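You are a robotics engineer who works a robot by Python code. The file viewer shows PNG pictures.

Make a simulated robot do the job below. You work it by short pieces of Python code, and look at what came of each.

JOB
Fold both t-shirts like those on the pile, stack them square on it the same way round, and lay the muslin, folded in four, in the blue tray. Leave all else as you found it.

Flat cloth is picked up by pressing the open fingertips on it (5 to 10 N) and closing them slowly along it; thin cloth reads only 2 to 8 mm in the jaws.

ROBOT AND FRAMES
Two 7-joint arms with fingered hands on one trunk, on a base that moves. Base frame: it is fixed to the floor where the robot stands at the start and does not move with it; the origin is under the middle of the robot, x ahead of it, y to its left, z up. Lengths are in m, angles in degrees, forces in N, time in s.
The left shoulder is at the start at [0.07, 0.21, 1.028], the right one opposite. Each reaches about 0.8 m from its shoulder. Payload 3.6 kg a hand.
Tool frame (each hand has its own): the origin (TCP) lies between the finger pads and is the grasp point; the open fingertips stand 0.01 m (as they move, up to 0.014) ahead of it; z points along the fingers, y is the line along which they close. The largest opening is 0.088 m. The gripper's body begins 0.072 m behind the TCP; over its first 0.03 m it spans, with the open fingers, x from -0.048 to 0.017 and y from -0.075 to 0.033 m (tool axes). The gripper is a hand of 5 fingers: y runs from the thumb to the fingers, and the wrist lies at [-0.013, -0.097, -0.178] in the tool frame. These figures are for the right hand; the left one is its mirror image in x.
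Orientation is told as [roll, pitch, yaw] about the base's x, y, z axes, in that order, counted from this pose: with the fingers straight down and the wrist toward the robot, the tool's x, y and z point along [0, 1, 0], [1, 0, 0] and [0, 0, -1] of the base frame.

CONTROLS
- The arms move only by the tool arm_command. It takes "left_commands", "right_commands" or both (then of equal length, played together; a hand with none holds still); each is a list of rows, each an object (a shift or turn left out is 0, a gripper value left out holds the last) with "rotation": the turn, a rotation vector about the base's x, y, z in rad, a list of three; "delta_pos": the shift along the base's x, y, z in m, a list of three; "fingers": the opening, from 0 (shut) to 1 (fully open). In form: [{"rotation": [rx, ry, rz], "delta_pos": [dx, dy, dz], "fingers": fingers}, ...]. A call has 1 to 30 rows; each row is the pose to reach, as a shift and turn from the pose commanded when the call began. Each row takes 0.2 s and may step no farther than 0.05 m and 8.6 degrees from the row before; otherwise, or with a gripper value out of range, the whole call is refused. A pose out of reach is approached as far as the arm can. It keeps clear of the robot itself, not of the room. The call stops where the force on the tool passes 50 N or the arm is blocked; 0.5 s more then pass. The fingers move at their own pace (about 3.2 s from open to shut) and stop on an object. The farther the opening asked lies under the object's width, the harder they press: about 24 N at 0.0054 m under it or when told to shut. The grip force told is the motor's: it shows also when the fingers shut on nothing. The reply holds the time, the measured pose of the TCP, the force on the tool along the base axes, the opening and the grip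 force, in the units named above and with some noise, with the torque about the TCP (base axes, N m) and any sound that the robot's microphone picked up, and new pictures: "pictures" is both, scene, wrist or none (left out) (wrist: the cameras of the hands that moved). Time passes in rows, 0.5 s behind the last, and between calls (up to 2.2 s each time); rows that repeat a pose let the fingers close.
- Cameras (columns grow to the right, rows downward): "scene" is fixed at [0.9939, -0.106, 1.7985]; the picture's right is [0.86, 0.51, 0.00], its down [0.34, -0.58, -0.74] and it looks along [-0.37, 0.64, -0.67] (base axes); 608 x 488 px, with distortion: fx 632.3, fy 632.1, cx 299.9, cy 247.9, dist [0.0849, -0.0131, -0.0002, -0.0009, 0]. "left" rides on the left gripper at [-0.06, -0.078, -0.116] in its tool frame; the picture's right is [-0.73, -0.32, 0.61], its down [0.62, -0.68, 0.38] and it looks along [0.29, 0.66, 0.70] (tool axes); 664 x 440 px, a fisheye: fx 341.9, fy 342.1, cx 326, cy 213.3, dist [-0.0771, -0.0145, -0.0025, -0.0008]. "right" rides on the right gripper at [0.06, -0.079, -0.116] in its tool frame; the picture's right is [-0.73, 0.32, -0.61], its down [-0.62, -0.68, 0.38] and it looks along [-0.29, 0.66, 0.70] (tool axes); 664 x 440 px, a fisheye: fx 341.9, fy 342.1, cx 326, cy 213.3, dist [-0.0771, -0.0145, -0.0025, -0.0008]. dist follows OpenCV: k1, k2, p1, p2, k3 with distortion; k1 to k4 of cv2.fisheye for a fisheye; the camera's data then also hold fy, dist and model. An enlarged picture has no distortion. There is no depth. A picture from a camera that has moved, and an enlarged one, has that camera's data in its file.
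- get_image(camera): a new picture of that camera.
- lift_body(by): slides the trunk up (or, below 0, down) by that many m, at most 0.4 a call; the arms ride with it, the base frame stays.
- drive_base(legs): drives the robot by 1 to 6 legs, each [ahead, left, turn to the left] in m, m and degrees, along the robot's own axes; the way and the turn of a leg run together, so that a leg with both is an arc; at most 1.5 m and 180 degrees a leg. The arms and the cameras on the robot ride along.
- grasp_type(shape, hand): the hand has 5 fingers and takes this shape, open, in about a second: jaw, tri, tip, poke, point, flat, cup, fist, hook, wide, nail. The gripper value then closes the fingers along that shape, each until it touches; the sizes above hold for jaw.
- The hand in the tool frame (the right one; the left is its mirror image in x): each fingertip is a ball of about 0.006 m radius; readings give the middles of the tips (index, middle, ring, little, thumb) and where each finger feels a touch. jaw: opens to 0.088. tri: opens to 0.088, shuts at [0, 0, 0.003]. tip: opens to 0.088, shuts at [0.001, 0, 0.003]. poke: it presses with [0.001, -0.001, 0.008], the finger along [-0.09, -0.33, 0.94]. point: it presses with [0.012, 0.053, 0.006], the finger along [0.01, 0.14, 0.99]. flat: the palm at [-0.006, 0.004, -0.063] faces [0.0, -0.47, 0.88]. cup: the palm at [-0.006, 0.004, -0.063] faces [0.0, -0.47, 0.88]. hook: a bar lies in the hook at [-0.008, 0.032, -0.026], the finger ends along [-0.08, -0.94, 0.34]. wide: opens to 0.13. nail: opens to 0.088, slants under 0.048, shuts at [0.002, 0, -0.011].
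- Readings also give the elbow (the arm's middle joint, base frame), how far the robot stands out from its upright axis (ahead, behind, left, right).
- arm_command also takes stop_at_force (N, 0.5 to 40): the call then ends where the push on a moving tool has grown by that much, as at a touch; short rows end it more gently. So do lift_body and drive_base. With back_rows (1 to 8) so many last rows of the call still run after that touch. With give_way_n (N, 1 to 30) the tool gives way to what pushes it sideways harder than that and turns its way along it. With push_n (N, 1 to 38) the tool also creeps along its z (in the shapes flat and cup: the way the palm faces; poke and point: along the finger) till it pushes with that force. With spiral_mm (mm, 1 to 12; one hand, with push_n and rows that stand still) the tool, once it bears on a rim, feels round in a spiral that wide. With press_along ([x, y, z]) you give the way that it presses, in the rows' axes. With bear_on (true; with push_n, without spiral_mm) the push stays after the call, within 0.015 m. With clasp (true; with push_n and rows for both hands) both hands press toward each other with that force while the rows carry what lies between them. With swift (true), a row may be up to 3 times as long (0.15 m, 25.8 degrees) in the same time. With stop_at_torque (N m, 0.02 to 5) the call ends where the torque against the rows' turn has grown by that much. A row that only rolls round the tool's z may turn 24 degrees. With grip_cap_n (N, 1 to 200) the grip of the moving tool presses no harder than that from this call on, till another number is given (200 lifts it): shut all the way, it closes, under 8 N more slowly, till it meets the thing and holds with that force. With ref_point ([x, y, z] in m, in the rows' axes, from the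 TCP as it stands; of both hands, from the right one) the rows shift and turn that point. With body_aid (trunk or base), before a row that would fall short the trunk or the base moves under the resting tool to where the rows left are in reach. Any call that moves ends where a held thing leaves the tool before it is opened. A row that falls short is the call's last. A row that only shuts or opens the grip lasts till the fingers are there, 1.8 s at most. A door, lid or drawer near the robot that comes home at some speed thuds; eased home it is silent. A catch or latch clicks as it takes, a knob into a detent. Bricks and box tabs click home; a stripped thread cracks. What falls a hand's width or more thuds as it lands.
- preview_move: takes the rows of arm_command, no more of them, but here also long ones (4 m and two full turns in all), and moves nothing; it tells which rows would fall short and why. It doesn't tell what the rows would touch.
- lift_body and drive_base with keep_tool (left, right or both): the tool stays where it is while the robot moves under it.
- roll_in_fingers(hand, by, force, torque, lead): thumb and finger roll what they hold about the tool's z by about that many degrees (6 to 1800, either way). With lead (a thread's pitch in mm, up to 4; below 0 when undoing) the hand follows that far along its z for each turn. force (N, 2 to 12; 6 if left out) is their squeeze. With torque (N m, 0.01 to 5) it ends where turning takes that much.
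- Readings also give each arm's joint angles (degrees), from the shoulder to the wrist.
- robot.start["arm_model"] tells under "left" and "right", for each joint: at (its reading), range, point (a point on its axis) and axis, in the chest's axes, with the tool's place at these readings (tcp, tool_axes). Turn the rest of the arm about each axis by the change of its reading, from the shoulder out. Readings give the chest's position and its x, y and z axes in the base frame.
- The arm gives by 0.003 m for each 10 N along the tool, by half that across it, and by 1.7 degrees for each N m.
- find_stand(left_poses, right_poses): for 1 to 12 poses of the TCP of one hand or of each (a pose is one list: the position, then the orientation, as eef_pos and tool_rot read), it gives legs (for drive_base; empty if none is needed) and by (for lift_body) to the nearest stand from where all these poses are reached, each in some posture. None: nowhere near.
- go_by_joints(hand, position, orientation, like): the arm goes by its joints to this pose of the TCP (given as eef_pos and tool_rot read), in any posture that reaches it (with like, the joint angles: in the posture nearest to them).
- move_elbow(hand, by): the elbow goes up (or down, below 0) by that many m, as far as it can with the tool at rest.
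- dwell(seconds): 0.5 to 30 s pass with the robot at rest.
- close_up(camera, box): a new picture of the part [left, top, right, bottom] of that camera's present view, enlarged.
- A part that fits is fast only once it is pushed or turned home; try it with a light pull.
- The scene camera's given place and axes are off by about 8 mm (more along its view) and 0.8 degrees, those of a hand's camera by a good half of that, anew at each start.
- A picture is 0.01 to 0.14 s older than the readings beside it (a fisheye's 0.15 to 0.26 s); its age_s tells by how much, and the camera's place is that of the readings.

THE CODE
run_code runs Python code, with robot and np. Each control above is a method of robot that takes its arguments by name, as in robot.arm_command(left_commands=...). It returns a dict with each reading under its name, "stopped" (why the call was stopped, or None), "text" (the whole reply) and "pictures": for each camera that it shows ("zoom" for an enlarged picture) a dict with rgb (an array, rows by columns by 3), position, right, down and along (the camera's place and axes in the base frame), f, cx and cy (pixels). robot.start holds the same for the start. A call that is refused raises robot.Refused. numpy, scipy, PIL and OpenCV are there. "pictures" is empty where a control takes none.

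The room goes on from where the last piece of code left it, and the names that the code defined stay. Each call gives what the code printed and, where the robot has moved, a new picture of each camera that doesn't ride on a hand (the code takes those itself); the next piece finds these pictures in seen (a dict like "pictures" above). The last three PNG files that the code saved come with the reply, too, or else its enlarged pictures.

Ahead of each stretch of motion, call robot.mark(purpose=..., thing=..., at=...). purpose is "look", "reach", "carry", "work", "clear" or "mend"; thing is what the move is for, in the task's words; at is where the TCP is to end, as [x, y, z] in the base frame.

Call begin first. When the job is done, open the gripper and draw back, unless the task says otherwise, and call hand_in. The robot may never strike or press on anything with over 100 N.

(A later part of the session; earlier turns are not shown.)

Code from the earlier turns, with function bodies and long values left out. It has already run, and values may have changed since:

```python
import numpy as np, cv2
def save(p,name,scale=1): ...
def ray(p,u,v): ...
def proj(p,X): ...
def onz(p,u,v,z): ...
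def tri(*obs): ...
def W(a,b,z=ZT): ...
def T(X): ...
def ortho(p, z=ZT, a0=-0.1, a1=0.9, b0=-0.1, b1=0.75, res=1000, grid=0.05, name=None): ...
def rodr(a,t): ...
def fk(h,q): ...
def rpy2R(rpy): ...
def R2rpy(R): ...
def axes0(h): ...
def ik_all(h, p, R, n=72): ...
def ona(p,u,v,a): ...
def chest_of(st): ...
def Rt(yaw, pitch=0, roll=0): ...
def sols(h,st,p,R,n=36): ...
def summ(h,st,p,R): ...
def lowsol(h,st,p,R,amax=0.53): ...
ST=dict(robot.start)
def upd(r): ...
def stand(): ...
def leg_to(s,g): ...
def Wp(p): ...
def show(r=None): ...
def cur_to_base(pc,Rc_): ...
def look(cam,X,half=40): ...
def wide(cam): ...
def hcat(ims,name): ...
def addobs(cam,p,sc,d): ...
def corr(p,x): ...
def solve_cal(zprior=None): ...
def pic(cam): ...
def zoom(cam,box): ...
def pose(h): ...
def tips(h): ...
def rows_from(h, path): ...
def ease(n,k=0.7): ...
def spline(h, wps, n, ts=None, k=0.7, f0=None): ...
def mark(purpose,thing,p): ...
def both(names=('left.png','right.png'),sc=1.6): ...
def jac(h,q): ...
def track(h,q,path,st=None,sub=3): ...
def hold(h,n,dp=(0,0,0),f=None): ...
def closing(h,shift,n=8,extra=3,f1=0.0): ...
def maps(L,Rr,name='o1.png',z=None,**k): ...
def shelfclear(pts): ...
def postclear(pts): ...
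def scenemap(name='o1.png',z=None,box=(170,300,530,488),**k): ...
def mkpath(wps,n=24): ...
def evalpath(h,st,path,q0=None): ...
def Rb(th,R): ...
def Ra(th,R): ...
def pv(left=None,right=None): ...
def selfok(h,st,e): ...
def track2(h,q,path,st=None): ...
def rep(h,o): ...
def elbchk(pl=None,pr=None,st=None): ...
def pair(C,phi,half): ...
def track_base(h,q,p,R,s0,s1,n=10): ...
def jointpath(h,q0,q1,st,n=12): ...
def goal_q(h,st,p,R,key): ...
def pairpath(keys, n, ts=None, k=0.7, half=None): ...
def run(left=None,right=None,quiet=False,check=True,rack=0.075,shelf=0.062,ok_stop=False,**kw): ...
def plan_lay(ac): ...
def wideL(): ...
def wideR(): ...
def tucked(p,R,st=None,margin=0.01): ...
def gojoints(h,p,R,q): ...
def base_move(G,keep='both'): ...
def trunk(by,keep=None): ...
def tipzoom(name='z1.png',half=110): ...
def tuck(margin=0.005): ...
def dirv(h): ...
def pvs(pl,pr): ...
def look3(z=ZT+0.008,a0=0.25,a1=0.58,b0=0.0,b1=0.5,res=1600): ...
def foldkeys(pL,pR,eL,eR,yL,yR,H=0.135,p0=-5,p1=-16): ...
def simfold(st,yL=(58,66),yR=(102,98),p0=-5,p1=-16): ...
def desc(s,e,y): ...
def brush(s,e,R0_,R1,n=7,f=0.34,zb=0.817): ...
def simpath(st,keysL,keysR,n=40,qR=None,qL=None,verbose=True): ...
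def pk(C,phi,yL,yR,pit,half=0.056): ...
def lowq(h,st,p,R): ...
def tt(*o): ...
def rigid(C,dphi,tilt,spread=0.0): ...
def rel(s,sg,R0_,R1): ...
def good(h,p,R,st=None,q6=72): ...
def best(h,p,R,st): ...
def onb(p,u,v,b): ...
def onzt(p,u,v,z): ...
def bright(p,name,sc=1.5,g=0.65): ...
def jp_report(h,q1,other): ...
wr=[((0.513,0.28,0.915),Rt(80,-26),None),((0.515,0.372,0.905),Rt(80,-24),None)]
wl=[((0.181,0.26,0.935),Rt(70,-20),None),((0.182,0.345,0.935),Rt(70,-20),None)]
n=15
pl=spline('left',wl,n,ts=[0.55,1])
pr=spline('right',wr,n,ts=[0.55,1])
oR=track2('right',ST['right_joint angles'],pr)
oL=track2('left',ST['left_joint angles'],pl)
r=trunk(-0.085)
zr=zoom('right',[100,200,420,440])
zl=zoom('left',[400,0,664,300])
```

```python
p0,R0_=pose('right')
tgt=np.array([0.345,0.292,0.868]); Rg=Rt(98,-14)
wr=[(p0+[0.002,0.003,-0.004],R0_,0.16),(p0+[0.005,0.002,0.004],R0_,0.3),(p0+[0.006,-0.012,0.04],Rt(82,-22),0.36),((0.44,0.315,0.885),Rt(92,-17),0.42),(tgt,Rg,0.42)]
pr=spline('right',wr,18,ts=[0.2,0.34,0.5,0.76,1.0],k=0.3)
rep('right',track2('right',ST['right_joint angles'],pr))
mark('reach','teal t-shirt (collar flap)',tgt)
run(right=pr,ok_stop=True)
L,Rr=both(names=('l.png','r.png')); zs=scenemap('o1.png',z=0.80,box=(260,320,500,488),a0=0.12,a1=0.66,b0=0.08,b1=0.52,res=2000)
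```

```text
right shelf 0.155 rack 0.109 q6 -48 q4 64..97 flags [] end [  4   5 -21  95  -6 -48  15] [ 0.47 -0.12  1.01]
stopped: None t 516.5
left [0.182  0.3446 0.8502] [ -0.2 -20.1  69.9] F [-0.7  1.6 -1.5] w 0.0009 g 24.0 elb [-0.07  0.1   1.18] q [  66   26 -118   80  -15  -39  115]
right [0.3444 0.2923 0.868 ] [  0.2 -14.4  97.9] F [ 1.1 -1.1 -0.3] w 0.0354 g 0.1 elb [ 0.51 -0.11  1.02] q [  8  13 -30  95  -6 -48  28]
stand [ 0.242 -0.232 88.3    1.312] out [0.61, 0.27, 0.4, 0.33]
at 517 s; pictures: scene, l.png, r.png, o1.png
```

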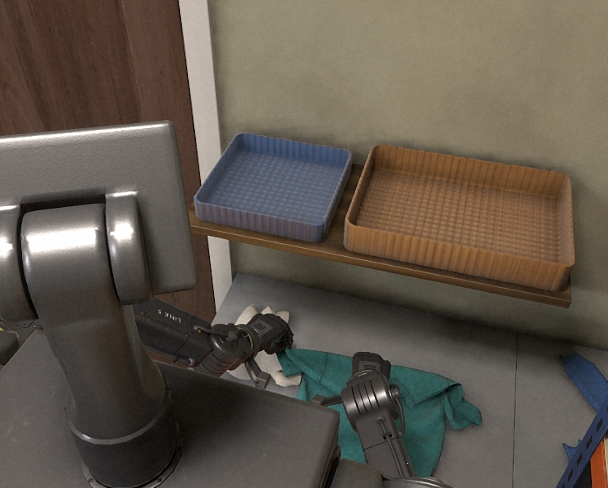

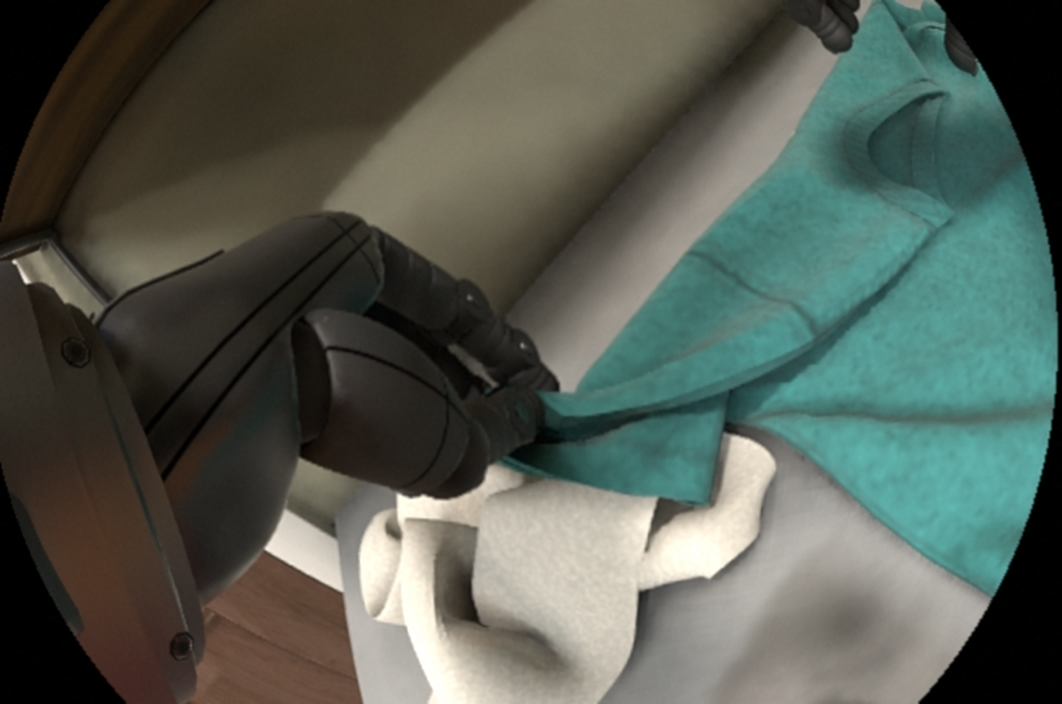

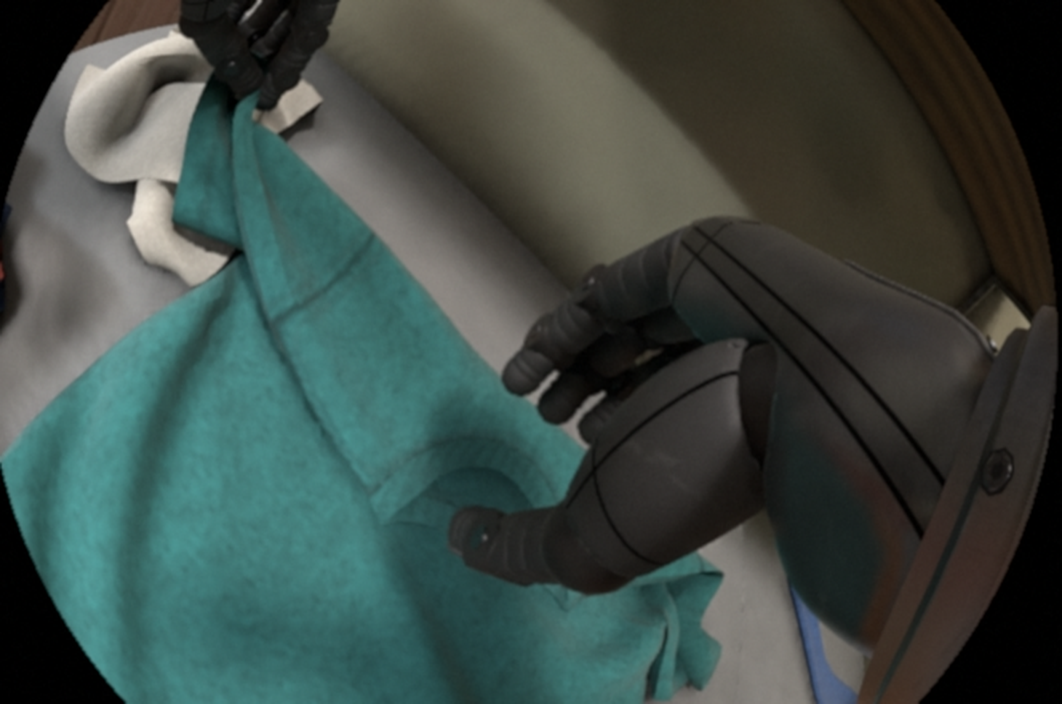

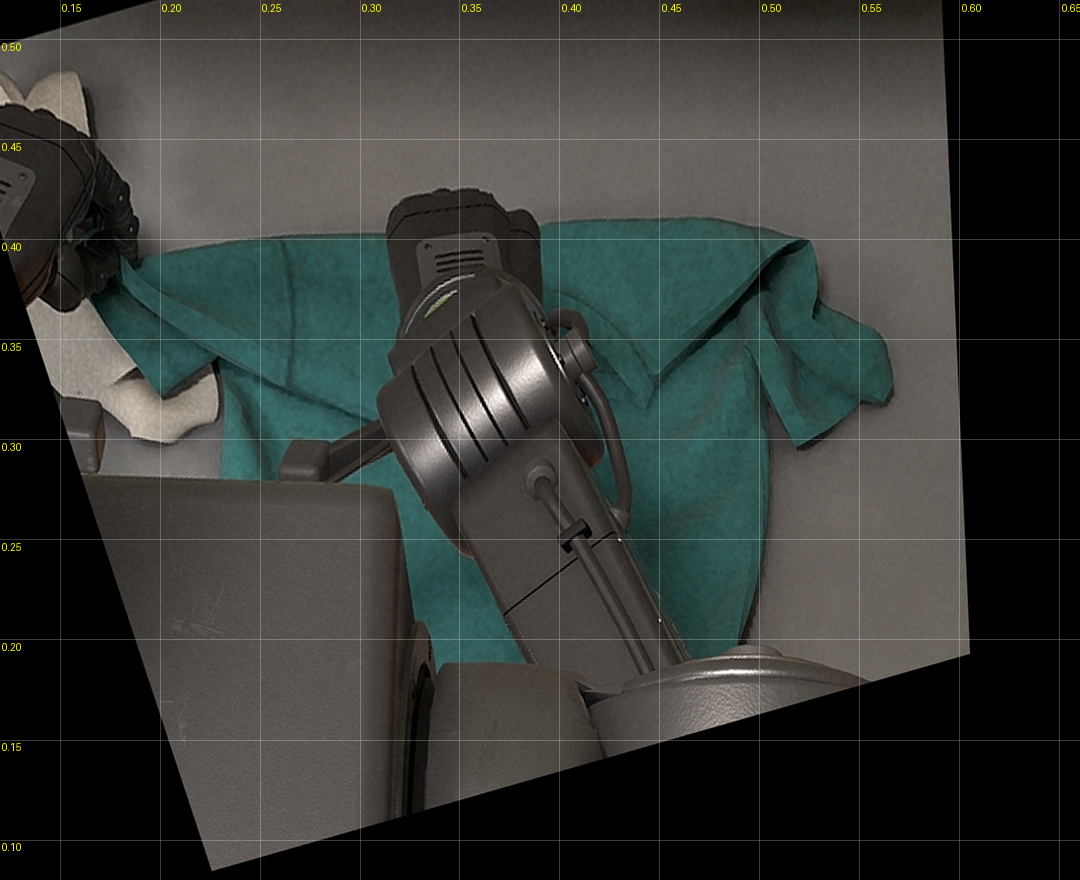

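```python
zr=zoom('right',[160,200,360,400]); zl=zoom('left',[490,50,640,230]); bright(zr,'r.png',1.5); bright(zl,'l.png',1.5)
print('collar tip',tt((Rr,383/1.6,523/1.6),(L,951/1.6,217/1.6)))
print('seam/edge',tt((Rr,277/1.6,330/1.6),(L,819/1.6,333/1.6)))
print('seam/ridge',tt((Rr,372/1.6,236/1.6),(L,693/1.6,253/1.6)))
print('cuff corner',tt((Rr,174/1.6,222/1.6),(L,708/1.6,503/1.6)))
print('armpit',tt((Rr,241/1.6,250/1.6),(L,724/1.6,423/1.6)))
```

```text
collar tip (array([0.346, 0.303, 0.785]), [0.0003, 0.0003])
seam/edge (array([0.266, 0.325, 0.8  ]), [0.0001, 0.0001])
seam/ridge (array([0.265, 0.372, 0.829]), [0.0004, 0.0004])
cuff corner (array([0.199, 0.321, 0.799]), [0.0006, 0.0006])
armpit (array([0.225, 0.346, 0.791]), [0.0015, 0.0015])
at 517 s; pictures: r.png, l.png
```

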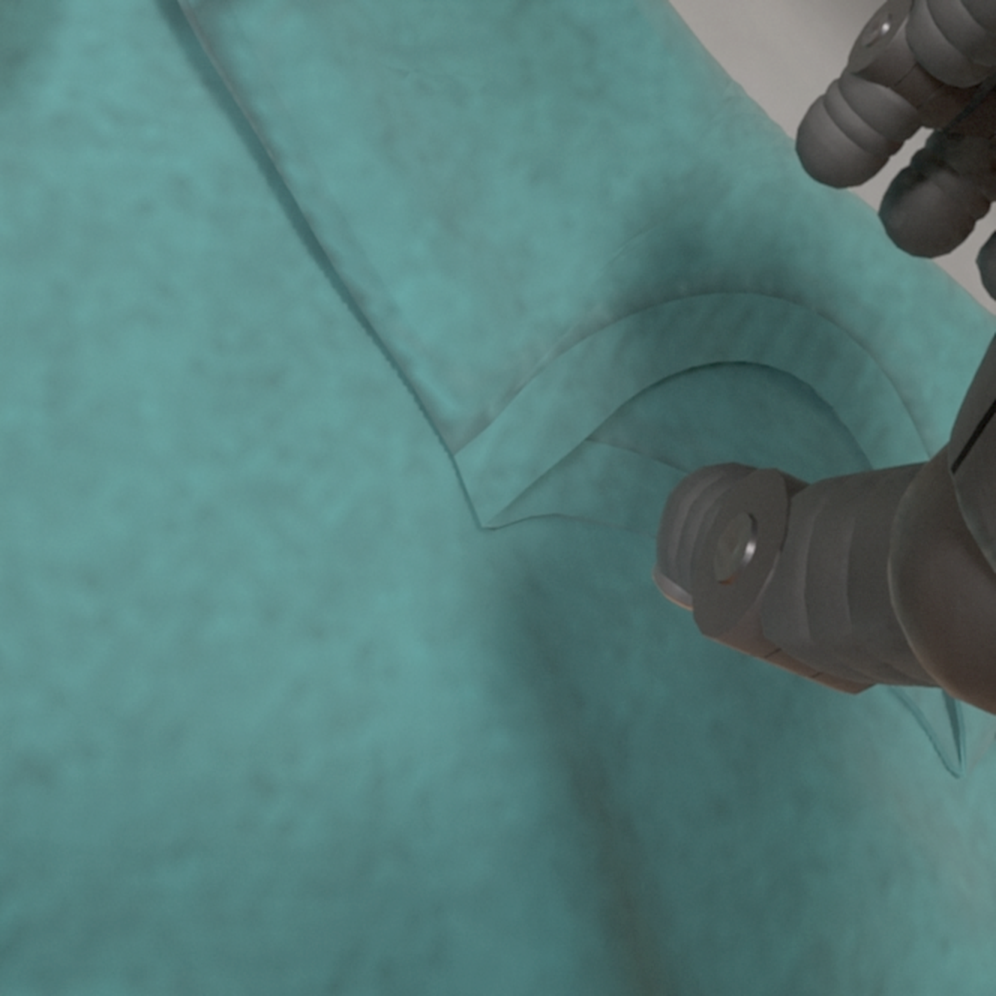

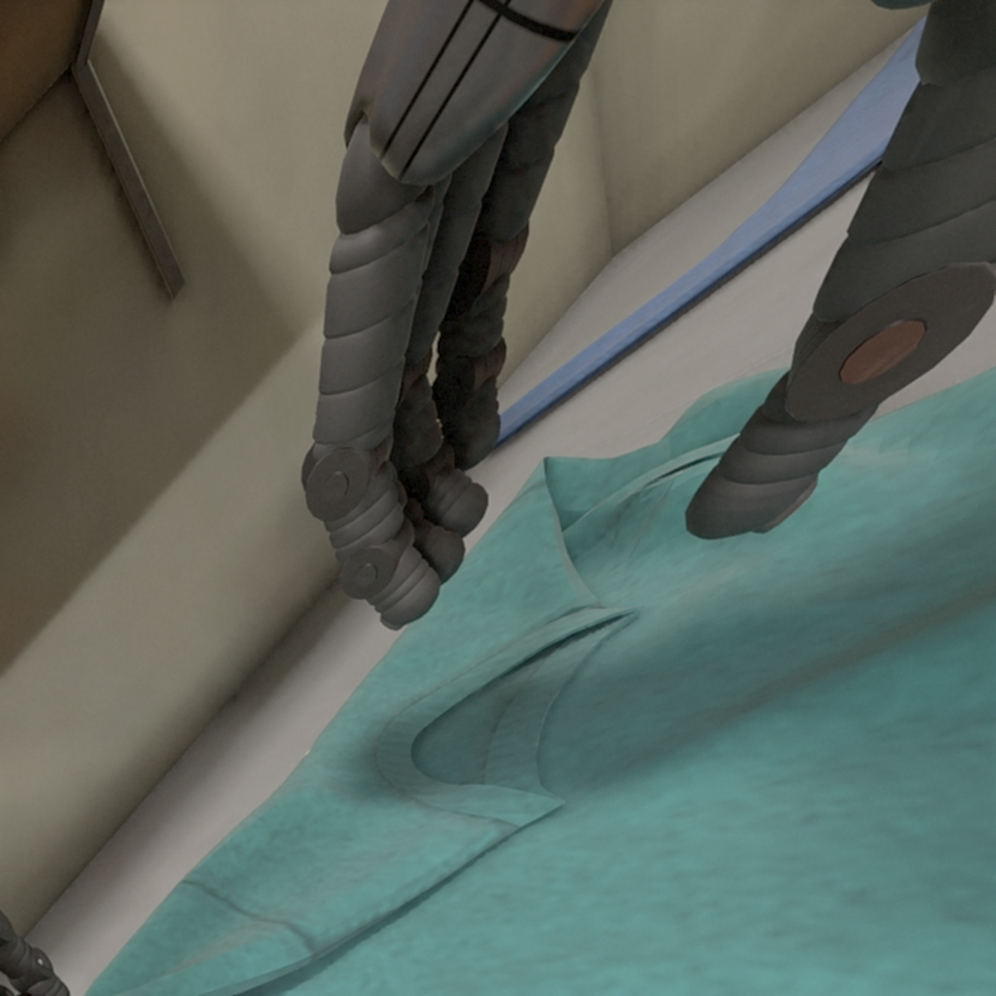

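```python
Rg=Rt(90,-33)
def tcp_for_thumb(h,pt,R,f):
    g=0.0065+0.0435*f
    return np.array(pt)-R@np.array([0,-g,0.002])
pre=tcp_for_thumb('right',(0.305,0.288,0.806),Rg,0.42); print(pre)
pr=spline('right',[(pre+[0.01,-0.006,0.02],Rt(92,-28),None),(pre,Rg,None)],8)
pL=pose('left')[0]; pl=spline('left',[(pL+[0.004,0.004,0.032],None,None)],8)
rep('right',track2('right',ST['right_joint angles'],pr))
mark('reach','teal t-shirt (collar flap)',pre)
run(left=pl,right=pr)
L,Rr=both(names=('l.png','r.png')); zr=zoom('right',[160,180,360,380]); bright(zr,'z.png',1.5); print(np.round(tips('right'),3))
```

```text
[0.305      0.30768459 0.82116805]
  right shelf 0.181 rack 0.128 q6 -46 q4 73..94 flags [] end [  7   4 -36  73 -65 -32  82] [ 0.46 -0.11  1.01]
stopped: None t 519.0
left [0.1855 0.3487 0.8815] [ -0.2 -20.1  69.9] F [-0.6  1.2 -1.7] w 0.0009 g 24.0 elb [-0.08  0.11  1.2 ] q [  70   28 -119   85  -10  -41  112]
right [0.3052 0.308  0.8215] [ -0.  -32.6  90.2] F [ 1.2 -1.5  0. ] w 0.0354 g 0.0 elb [ 0.44 -0.13  1.01] q [  4  -1 -27  74 -66 -25  74]
stand [ 0.242 -0.232 88.3    1.312] out [0.62, 0.27, 0.41, 0.27]
[[0.3   0.33  0.831]
 [0.315 0.331 0.832]
 [0.329 0.328 0.834]
 [0.34  0.325 0.844]
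 [0.306 0.288 0.806]]
at 519 s; pictures: scene, l.png, r.png, z.png
```

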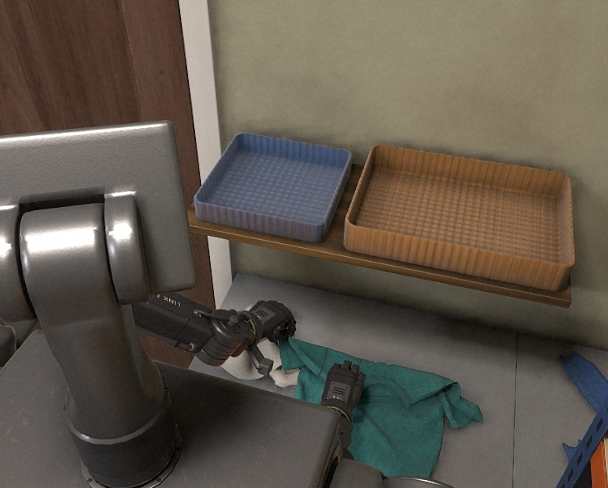

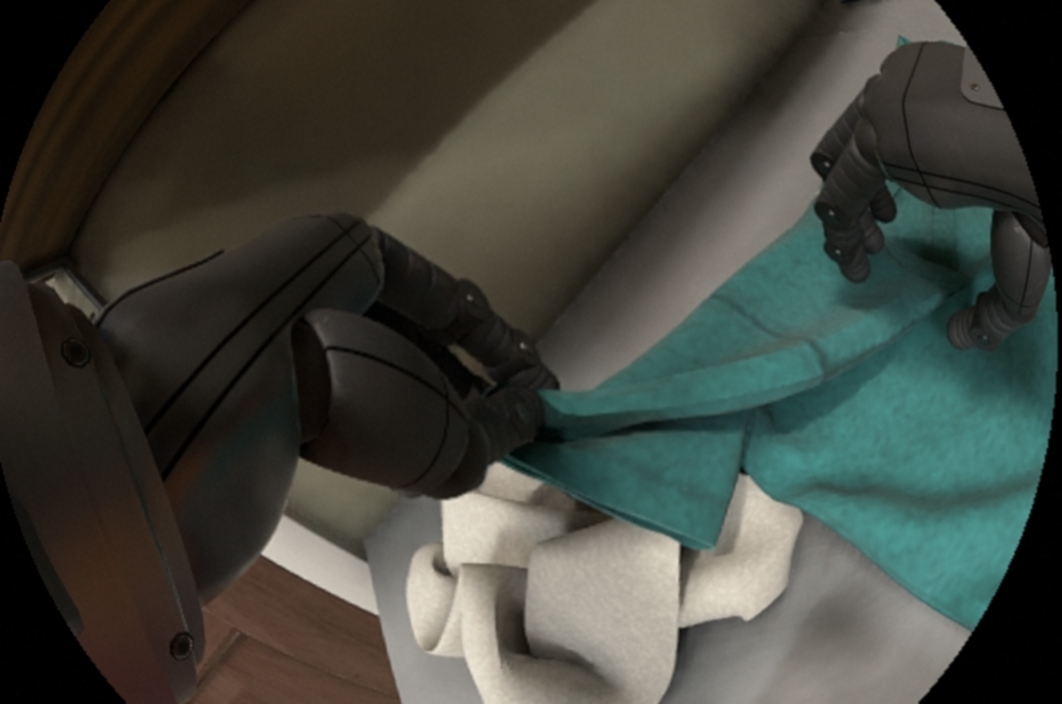

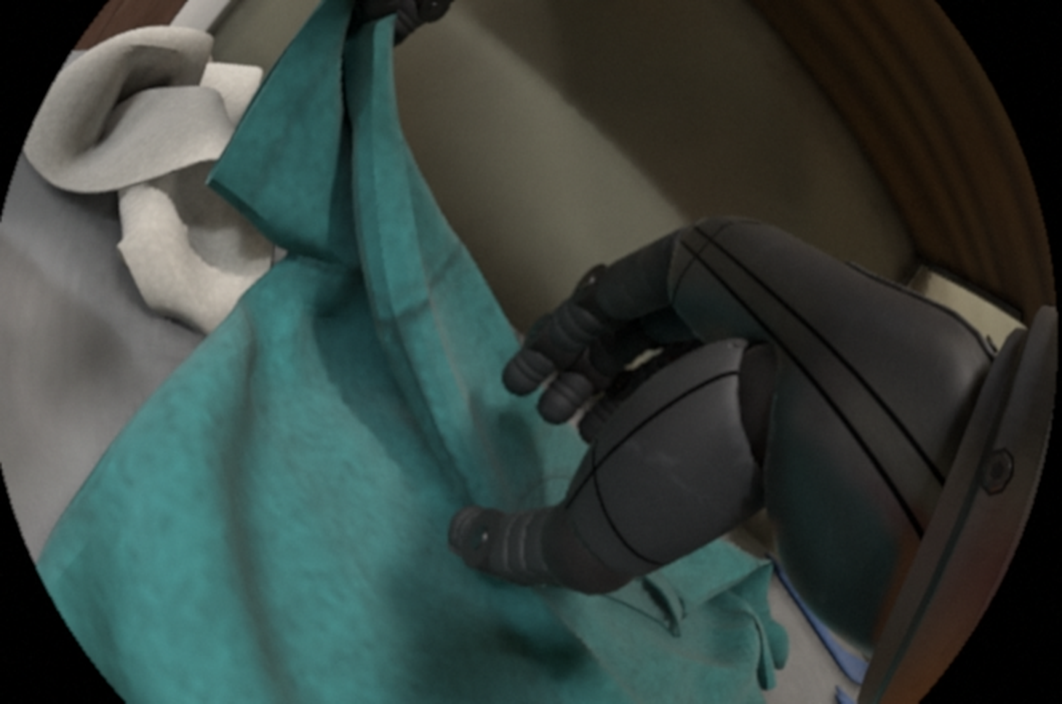

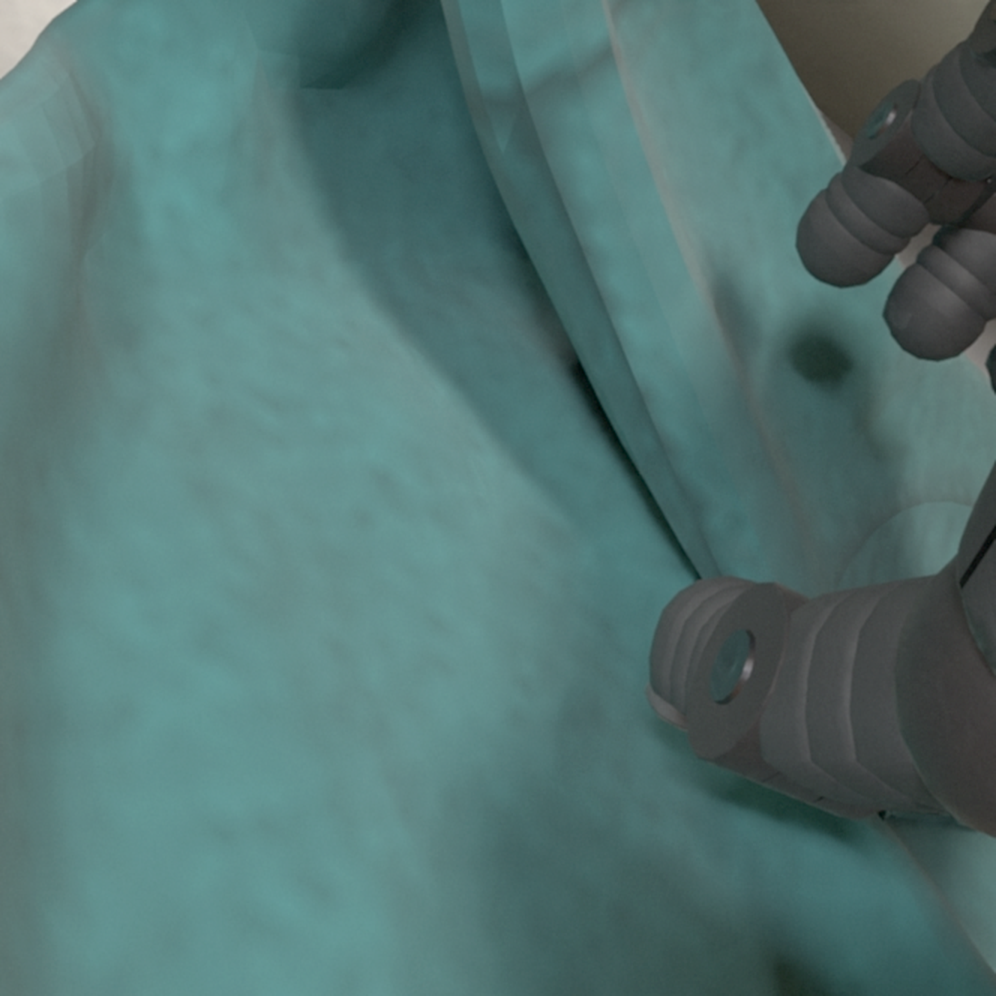

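```python
print('seam/edge',tt((Rr,378/1.6,320/1.6),(L,826/1.6,377/1.6)))
print('seam top',tt((Rr,398/1.6,318/1.6),(L,812/1.6,342/1.6)))
print('seam/ridge',tt((Rr,460/1.6,240/1.6),(L,715/1.6,297/1.6)))
for uv in ((500,190),(580,365),(700,575)): print(uv,[onzt(zr,uv[0]/1.5,uv[1]/1.5,z) for z in (0.79,0.80,0.81,0.82)])
for uv in ((826,377),(880,345),(930,312),(965,288)): print(uv,[onzt(L,uv[0]/1.6,uv[1]/1.6,z) for z in (0.79,0.80,0.81,0.82)])
```

```text
seam/edge (array([0.258, 0.322, 0.821]), [0.0018, 0.0018])
seam top (array([0.266, 0.335, 0.822]), [0.0043, 0.0043])
seam/ridge (array([0.264, 0.373, 0.842]), [0.0001, 0.0001])
(500, 190) [array([0.272, 0.373, 0.79 ]), array([0.269, 0.351, 0.8  ]), array([0.266, 0.33 , 0.81 ]), array([0.264, 0.308, 0.82 ])]
(580, 365) [array([0.292, 0.345, 0.79 ]), array([0.287, 0.327, 0.8  ]), array([0.282, 0.308, 0.81 ]), array([0.276, 0.29 , 0.82 ])]
(700, 575) [array([0.314, 0.321, 0.79 ]), array([0.307, 0.306, 0.8  ]), array([0.299, 0.29 , 0.81 ]), array([0.291, 0.274, 0.82 ])]
(826, 377) [array([0.274, 0.346, 0.79 ]), array([0.269, 0.339, 0.8  ]), array([0.265, 0.331, 0.81 ]), array([0.261, 0.324, 0.82 ])]
(880, 345) [array([0.296, 0.33 , 0.79 ]), array([0.291, 0.323, 0.8  ]), array([0.285, 0.317, 0.81 ]), array([0.28 , 0.311, 0.82 ])]
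(930, 312) [array([0.319, 0.314, 0.79 ]), array([0.312, 0.308, 0.8  ]), array([0.306, 0.303, 0.81 ]), array([0.299, 0.297, 0.82 ])]
(965, 288) [array([0.337, 0.3  , 0.79 ]), array([0.329, 0.296, 0.8  ]), array([0.321, 0.291, 0.81 ]), array([0.314, 0.286, 0.82 ])]
at 519 s; pictures: none, as the robot has not moved
```

```python
s0=stand()
for tz in (1.312,1.28,1.25):
    st=s0[:3]+(tz,)
    for h,a_,z_,y_ in (('right',0.34,0.83,95),('left',0.425,0.83,55),('left',0.33,0.80,58)):
        out=[]
        for pit in (-15,-25,-35):
            b=0.30
            while b<0.52 and any(x[1][3]>18 and selfok(h,st,x[2]) and abs(x[1][5])<78 for x in sols(h,st,(a_,b+0.01,z_),Rt(y_,pit),24)): b+=0.01
            out.append(round(b,2))
        print(tz,h,a_,out)
    print('  near',best('right',(0.40,0.11,0.80),Rt(90,-5),st),best('right',(0.40,0.05,0.80),Rt(90,-5),st),best('right',(0.50,0.05,0.80),Rt(20,-5,10),st),best('left',(0.24,0.05,0.80),Rt(10,-5),st))
```

```text
1.312 right 0.34 [0.45, 0.46, 0.45]
1.312 left 0.425 [0.33, 0.33, 0.32]
1.312 left 0.33 [0.38, 0.38, 0.37]
  near (np.float64(0.152), [0.47, -0.28, 1.03], 111, -43) (np.float64(0.18), [0.42, -0.34, 1.06], 117, -36) (np.float64(0.168), [0.45, -0.31, 1.04], 113, -66) (np.float64(0.459), [-0.06, 0.11, 1.19], 105, -24)
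1.28 right 0.34 [0.47, 0.48, 0.48]
1.28 left 0.425 [0.36, 0.37, 0.36]
1.28 left 0.33 [0.4, 0.41, 0.4]
  near (np.float64(0.16), [0.46, -0.29, 1.0], 118, -49) (np.float64(0.176), [0.43, -0.35, 1.03], 124, -41) (np.float64(0.166), [0.45, -0.32, 1.01], 120, -71) (np.float64(0.459), [-0.06, 0.12, 1.18], 112, -26)
1.25 right 0.34 [0.49, 0.5, 0.5]
1.25 left 0.425 [0.38, 0.39, 0.39]
1.25 left 0.33 [0.42, 0.43, 0.43]
  near (np.float64(0.16), [0.46, -0.29, 0.97], 124, -54) (np.float64(0.172), [0.43, -0.35, 1.0], 130, -46) (np.float64(0.169), [0.44, -0.32, 0.98], 126, -73) (np.float64(0.459), [-0.07, 0.12, 1.17], 118, -27)
at 519 s; pictures: none, as the robot has not moved
```

```python
Rg=Rt(90,-33)
th=[((0.283,0.297,0.7995),0.48),((0.276,0.322,0.7985),0.5),((0.282,0.343,0.801),0.5),((0.303,0.340,0.808),0.46),((0.326,0.330,0.815),0.36)]
wr=[(tcp_for_thumb('right',p,Rg,f),Rg,f) for p,f in th]
pr=spline('right',wr,14,k=0.4)
mark('work','teal t-shirt (turn the collar flap back)',wr[-1][0])
run(right=pr)
L,Rr=both(names=('l.png','r.png')); print(np.round(tips('right'),3))
```

```text
stopped: None t 522.6
left [0.1864 0.349  0.8816] [ -0.2 -20.1  69.9] F [-1.   1.4 -1.5] w 0.0009 g 24.0 elb [-0.08  0.11  1.2 ] q [  70   28 -119   85  -10  -41  112]
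right [0.3264 0.347  0.8282] [  0.  -33.   89.7] F [ 0.7 -1.5  0.1] w 0.033 g 0.1 elb [ 0.47 -0.08  1.02] q [ 14   7 -38  69 -59 -30  82]
stand [ 0.242 -0.232 88.3    1.312] out [0.62, 0.27, 0.41, 0.3]
[[0.321 0.368 0.838]
 [0.336 0.368 0.837]
 [0.35  0.365 0.839]
 [0.363 0.361 0.849]
 [0.326 0.329 0.815]]
at 523 s; pictures: scene, l.png, r.png
```

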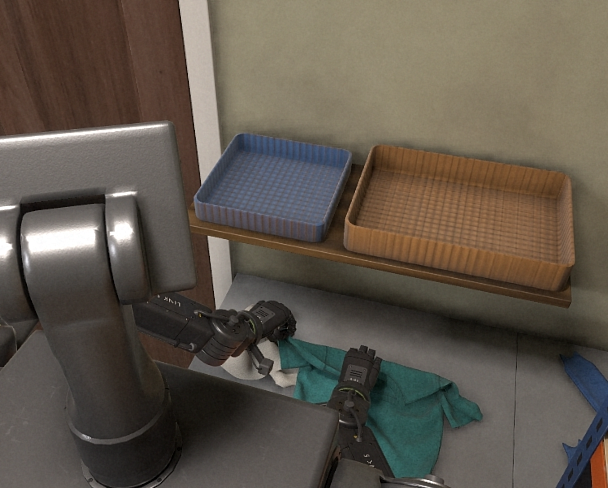

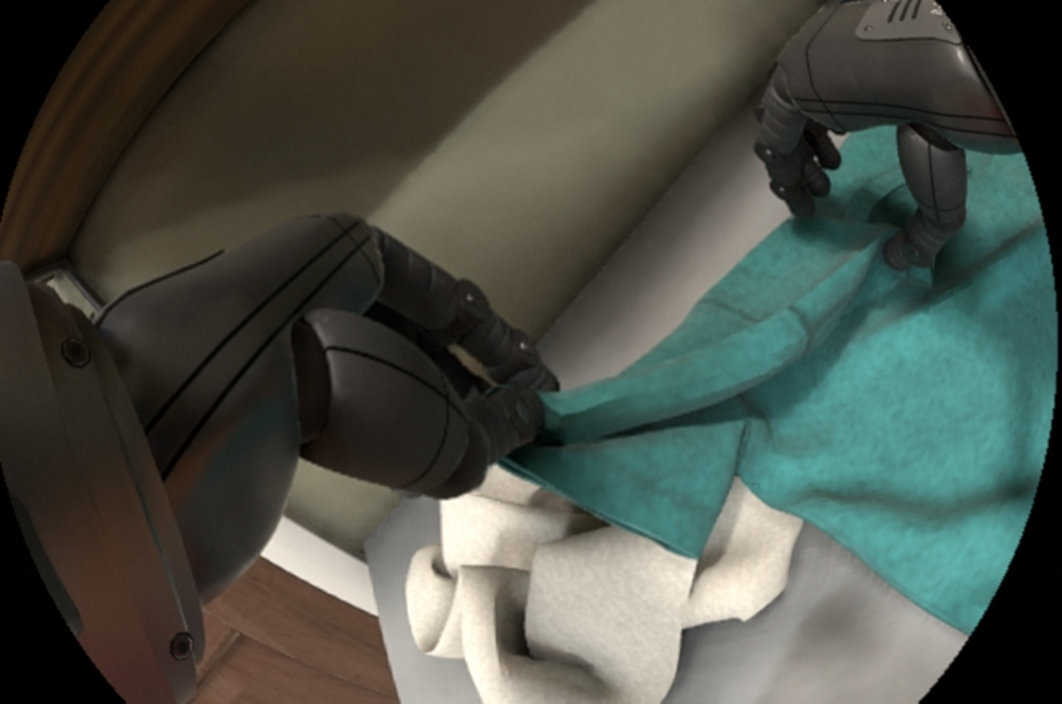

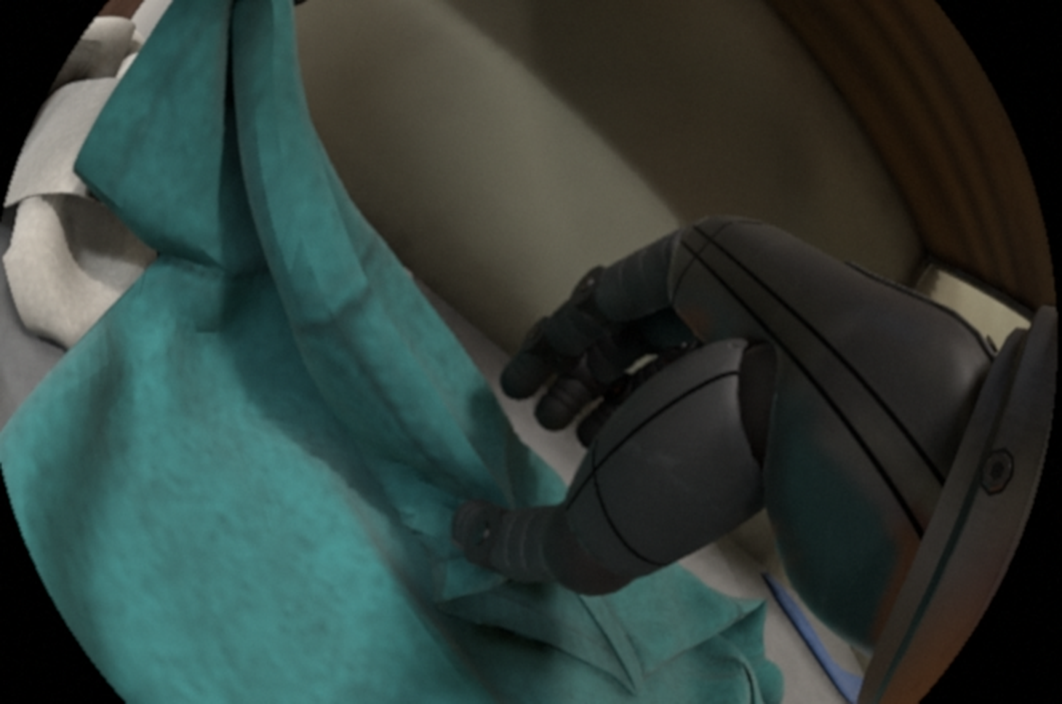

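```python
zr=zoom('right',[220,220,400,400]); zl=zoom('left',[470,70,620,220]); bright(zr,'r.png',1.5); bright(zl,'l.png',1.5)
```

```text
at 523 s; pictures: r.png, l.png
```

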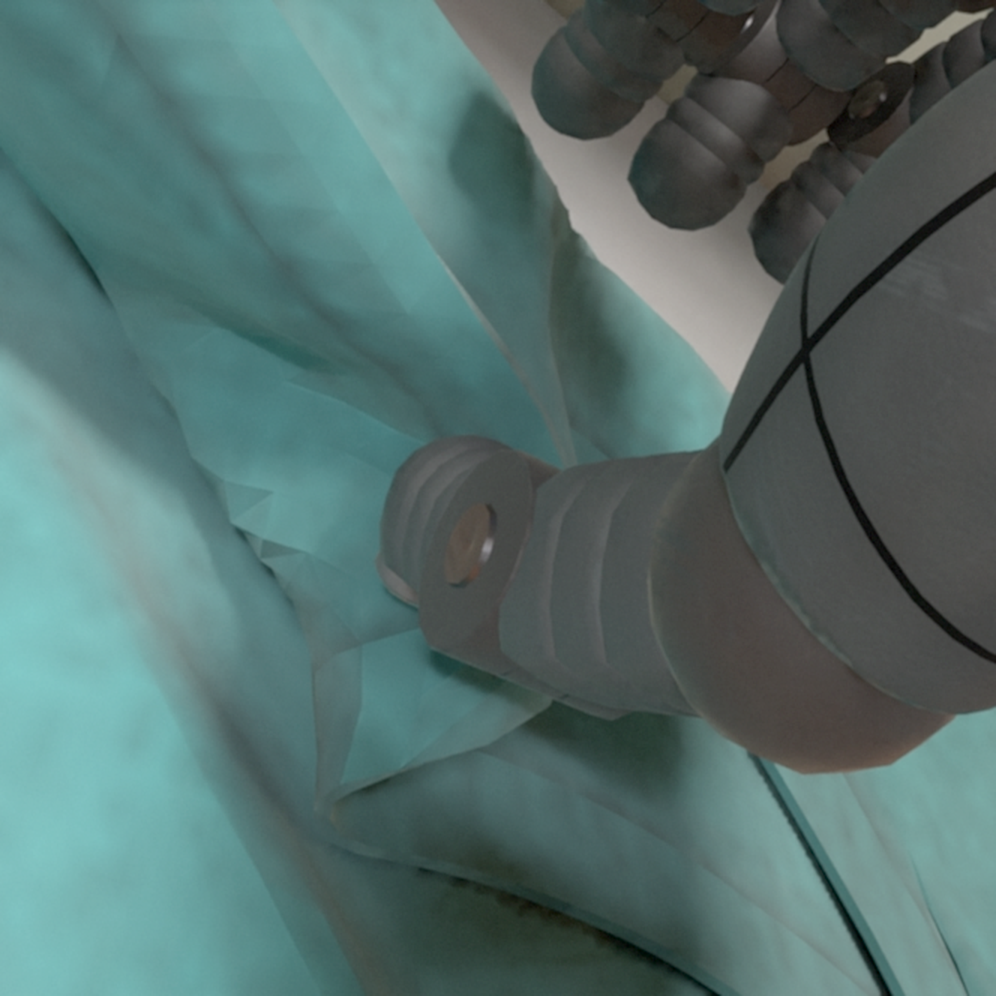

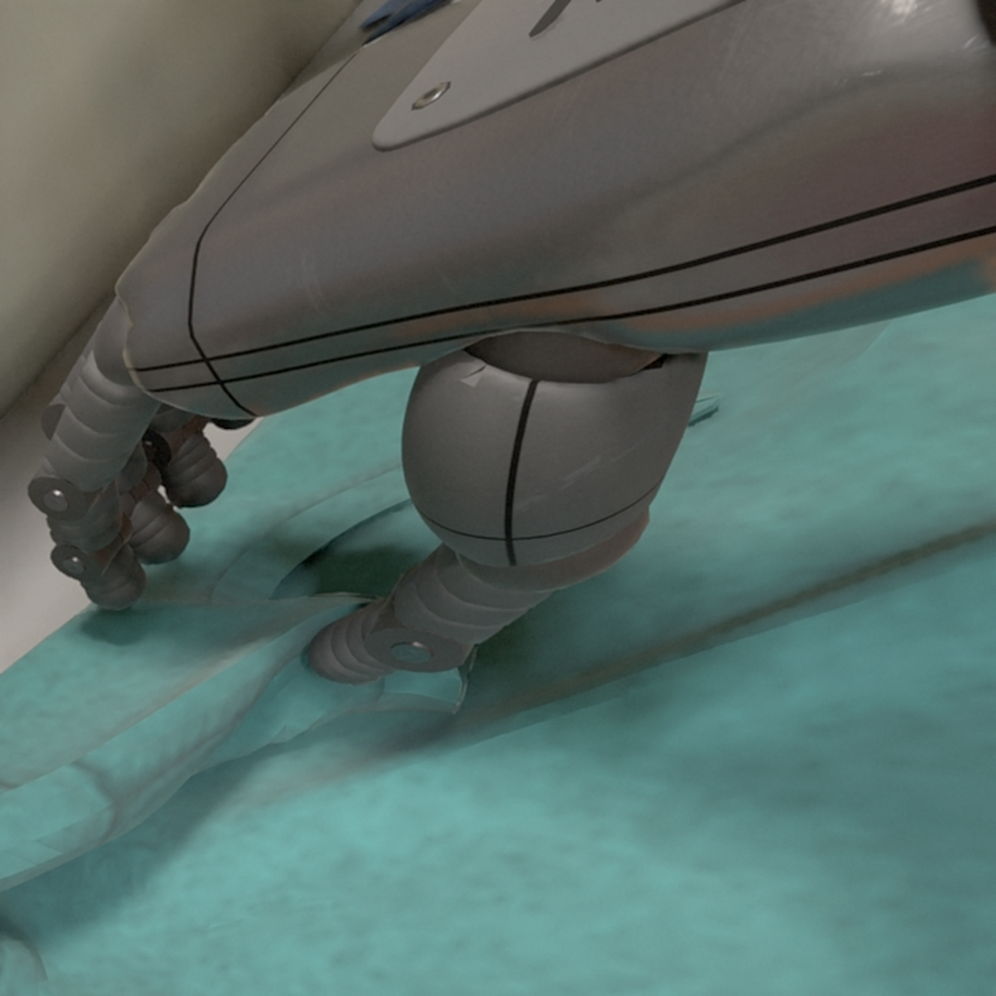

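```python
seq=[((0.327,0.329,0.813),-27,0.36),((0.328,0.329,0.811),-20,0.35),((0.329,0.330,0.809),-14,0.32),((0.329,0.332,0.808),-12,0.24),((0.329,0.335,0.808),-12,0.16),((0.329,0.338,0.809),-12,0.08),((0.329,0.340,0.810),-12,0.0)]
pr=[(tcp_for_thumb('right',p,Rt(90,pit),f),Rt(90,pit),f) for p,pit,f in seq]; pr+=[pr[-1]]*3
run(right=pr,ok_stop=True)
zr=zoom('right',[220,190,420,390]); zl=zoom('left',[470,70,620,220]); bright(zr,'r.png',1.5); bright(zl,'l.png',1.5)
```

```text
stopped: None t 526.0
left [0.1865 0.3489 0.8816] [ -0.2 -20.1  69.9] F [-0.7  1.5 -2. ] w 0.0009 g 24.0 elb [-0.08  0.11  1.2 ] q [  70   28 -119   85  -10  -41  112]
right [0.3292 0.3466 0.8135] [  0.1 -12.2  90.4] F [ 0.7 -1.1 -0.1] w 0.0048 g 23.7 elb [ 0.49 -0.03  1.04] q [ 23  10 -43  69 -14 -43  51]
stand [ 0.242 -0.232 88.3    1.312] out [0.62, 0.27, 0.41, 0.32]
at 526 s; pictures: scene, r.png, l.png
```

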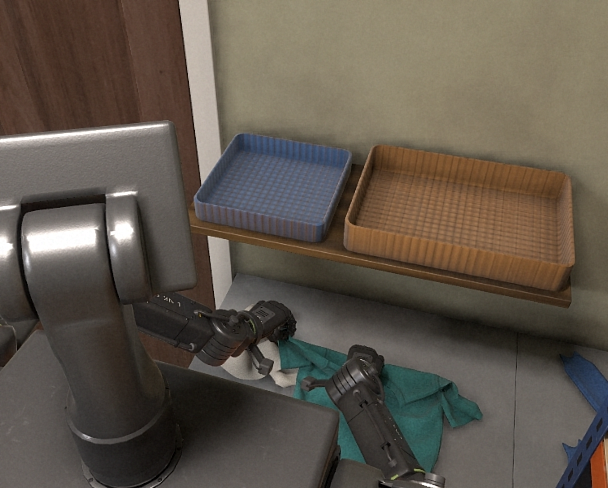

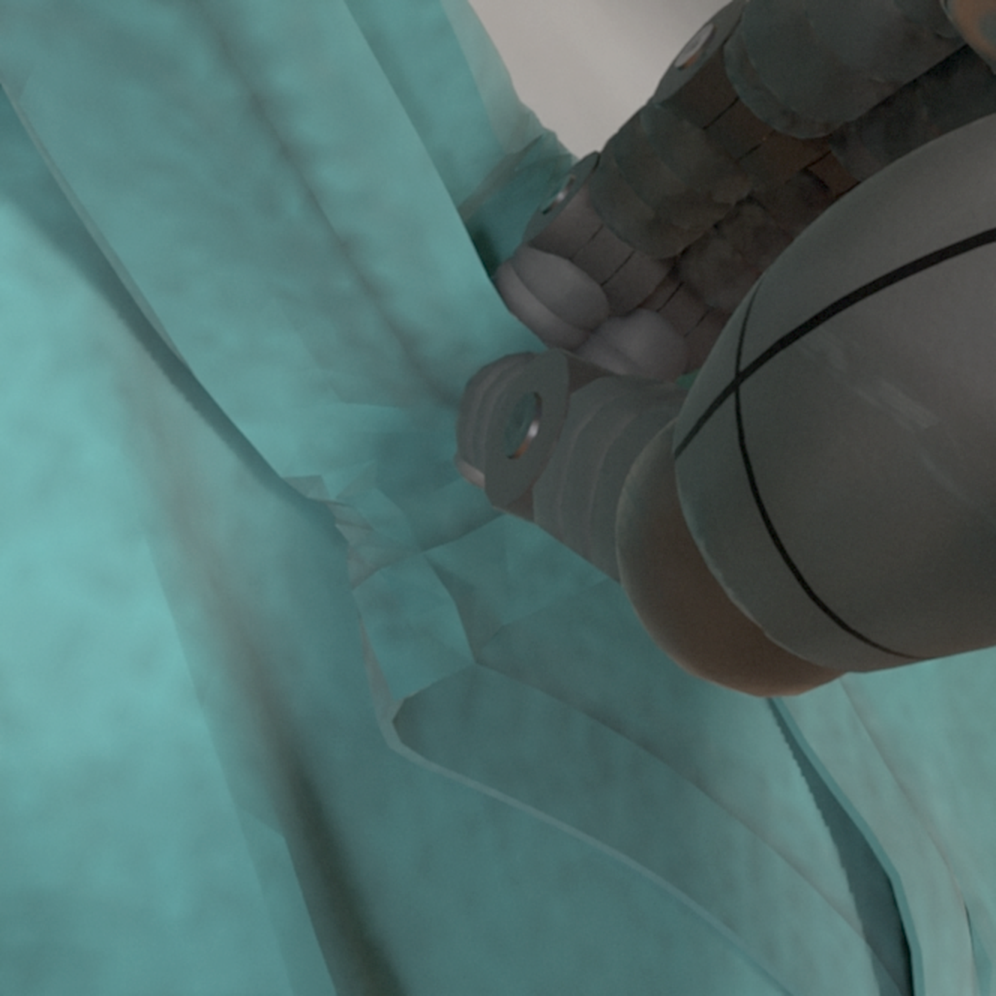

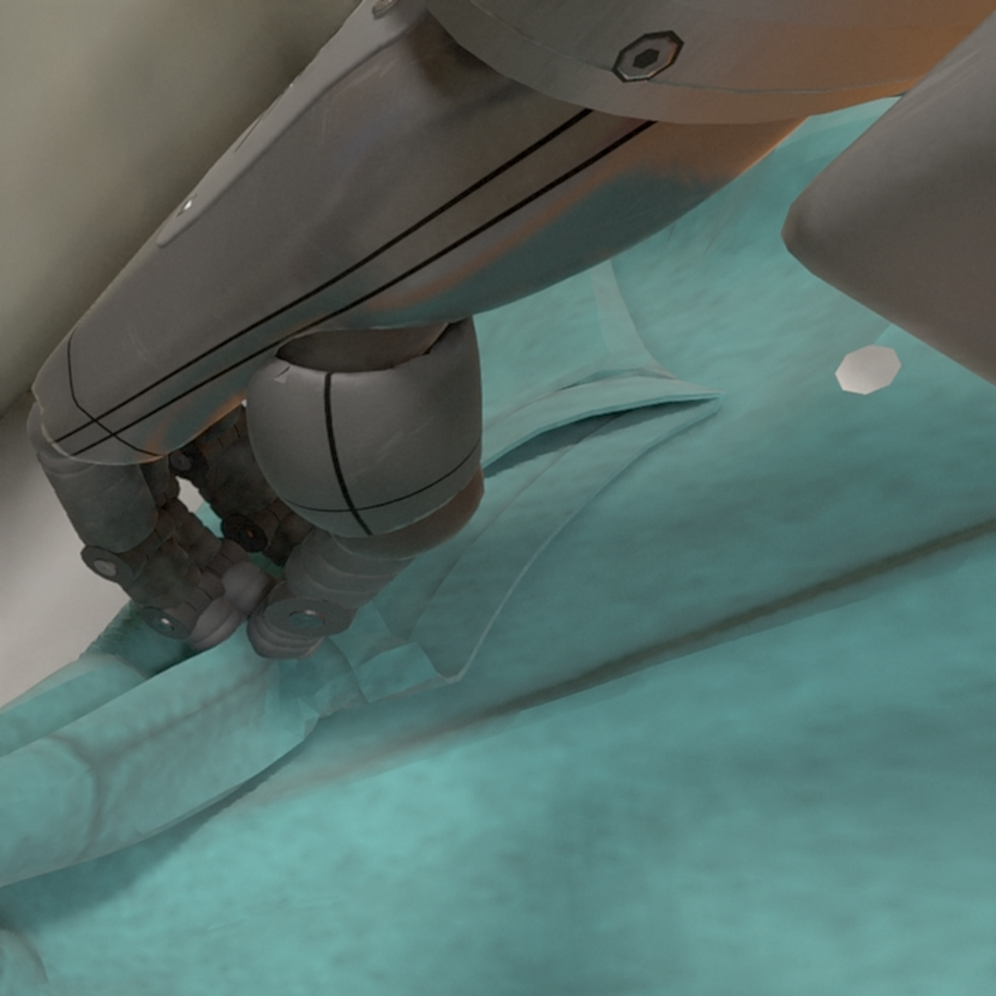

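```python
wr=[((0.332,0.366,0.848),Rt(91,-13),None),((0.336,0.405,0.866),Rt(93,-15),None),((0.339,0.448,0.845),Rt(95,-18),None)]
pr=spline('right',wr,13); pl=spline('left',[((0.178,0.385,0.872),Rt(70,-20),None)],13)
rep('right',track2('right',ST['right_joint angles'],pr)); rep('left',track2('left',ST['left_joint angles'],pl))
mark('work','teal t-shirt (turn the collar flap back)',pr[-1][0])
run(left=pl,right=pr,ok_stop=True)
L,Rr=both(names=('l.png','r.png'))
```

```text
right shelf 0.106 rack 0.130 q6 -46 q4 40..71 flags [] end [ 41   3 -43  40  -9 -24  46] [0.46 0.05 1.09]
  left shelf 0.124 rack 0.493 q6 -40 q4 74..84 flags [] end [  69   25 -118   74  -11  -32  114] [-0.06  0.11  1.2 ]
stopped: None t 529.2
left [0.1786 0.3847 0.8722] [  0.2 -19.7  70.3] F [ 1.4  1.8 -1.6] w 0.0009 g 23.5 elb [-0.07  0.11  1.2 ] q [  69   25 -117   75   -9  -34  112]
right [0.3382 0.4476 0.8443] [ -0.3 -17.8  95. ] F [-0.7 -1.8  0.5] w 0.0003 g 23.8 elb [0.46 0.04 1.09] q [ 40   4 -43  42  -8 -25  46]
stand [ 0.242 -0.232 88.3    1.312] out [0.72, 0.27, 0.39, 0.28]
at 529 s; pictures: scene, l.png, r.png
```

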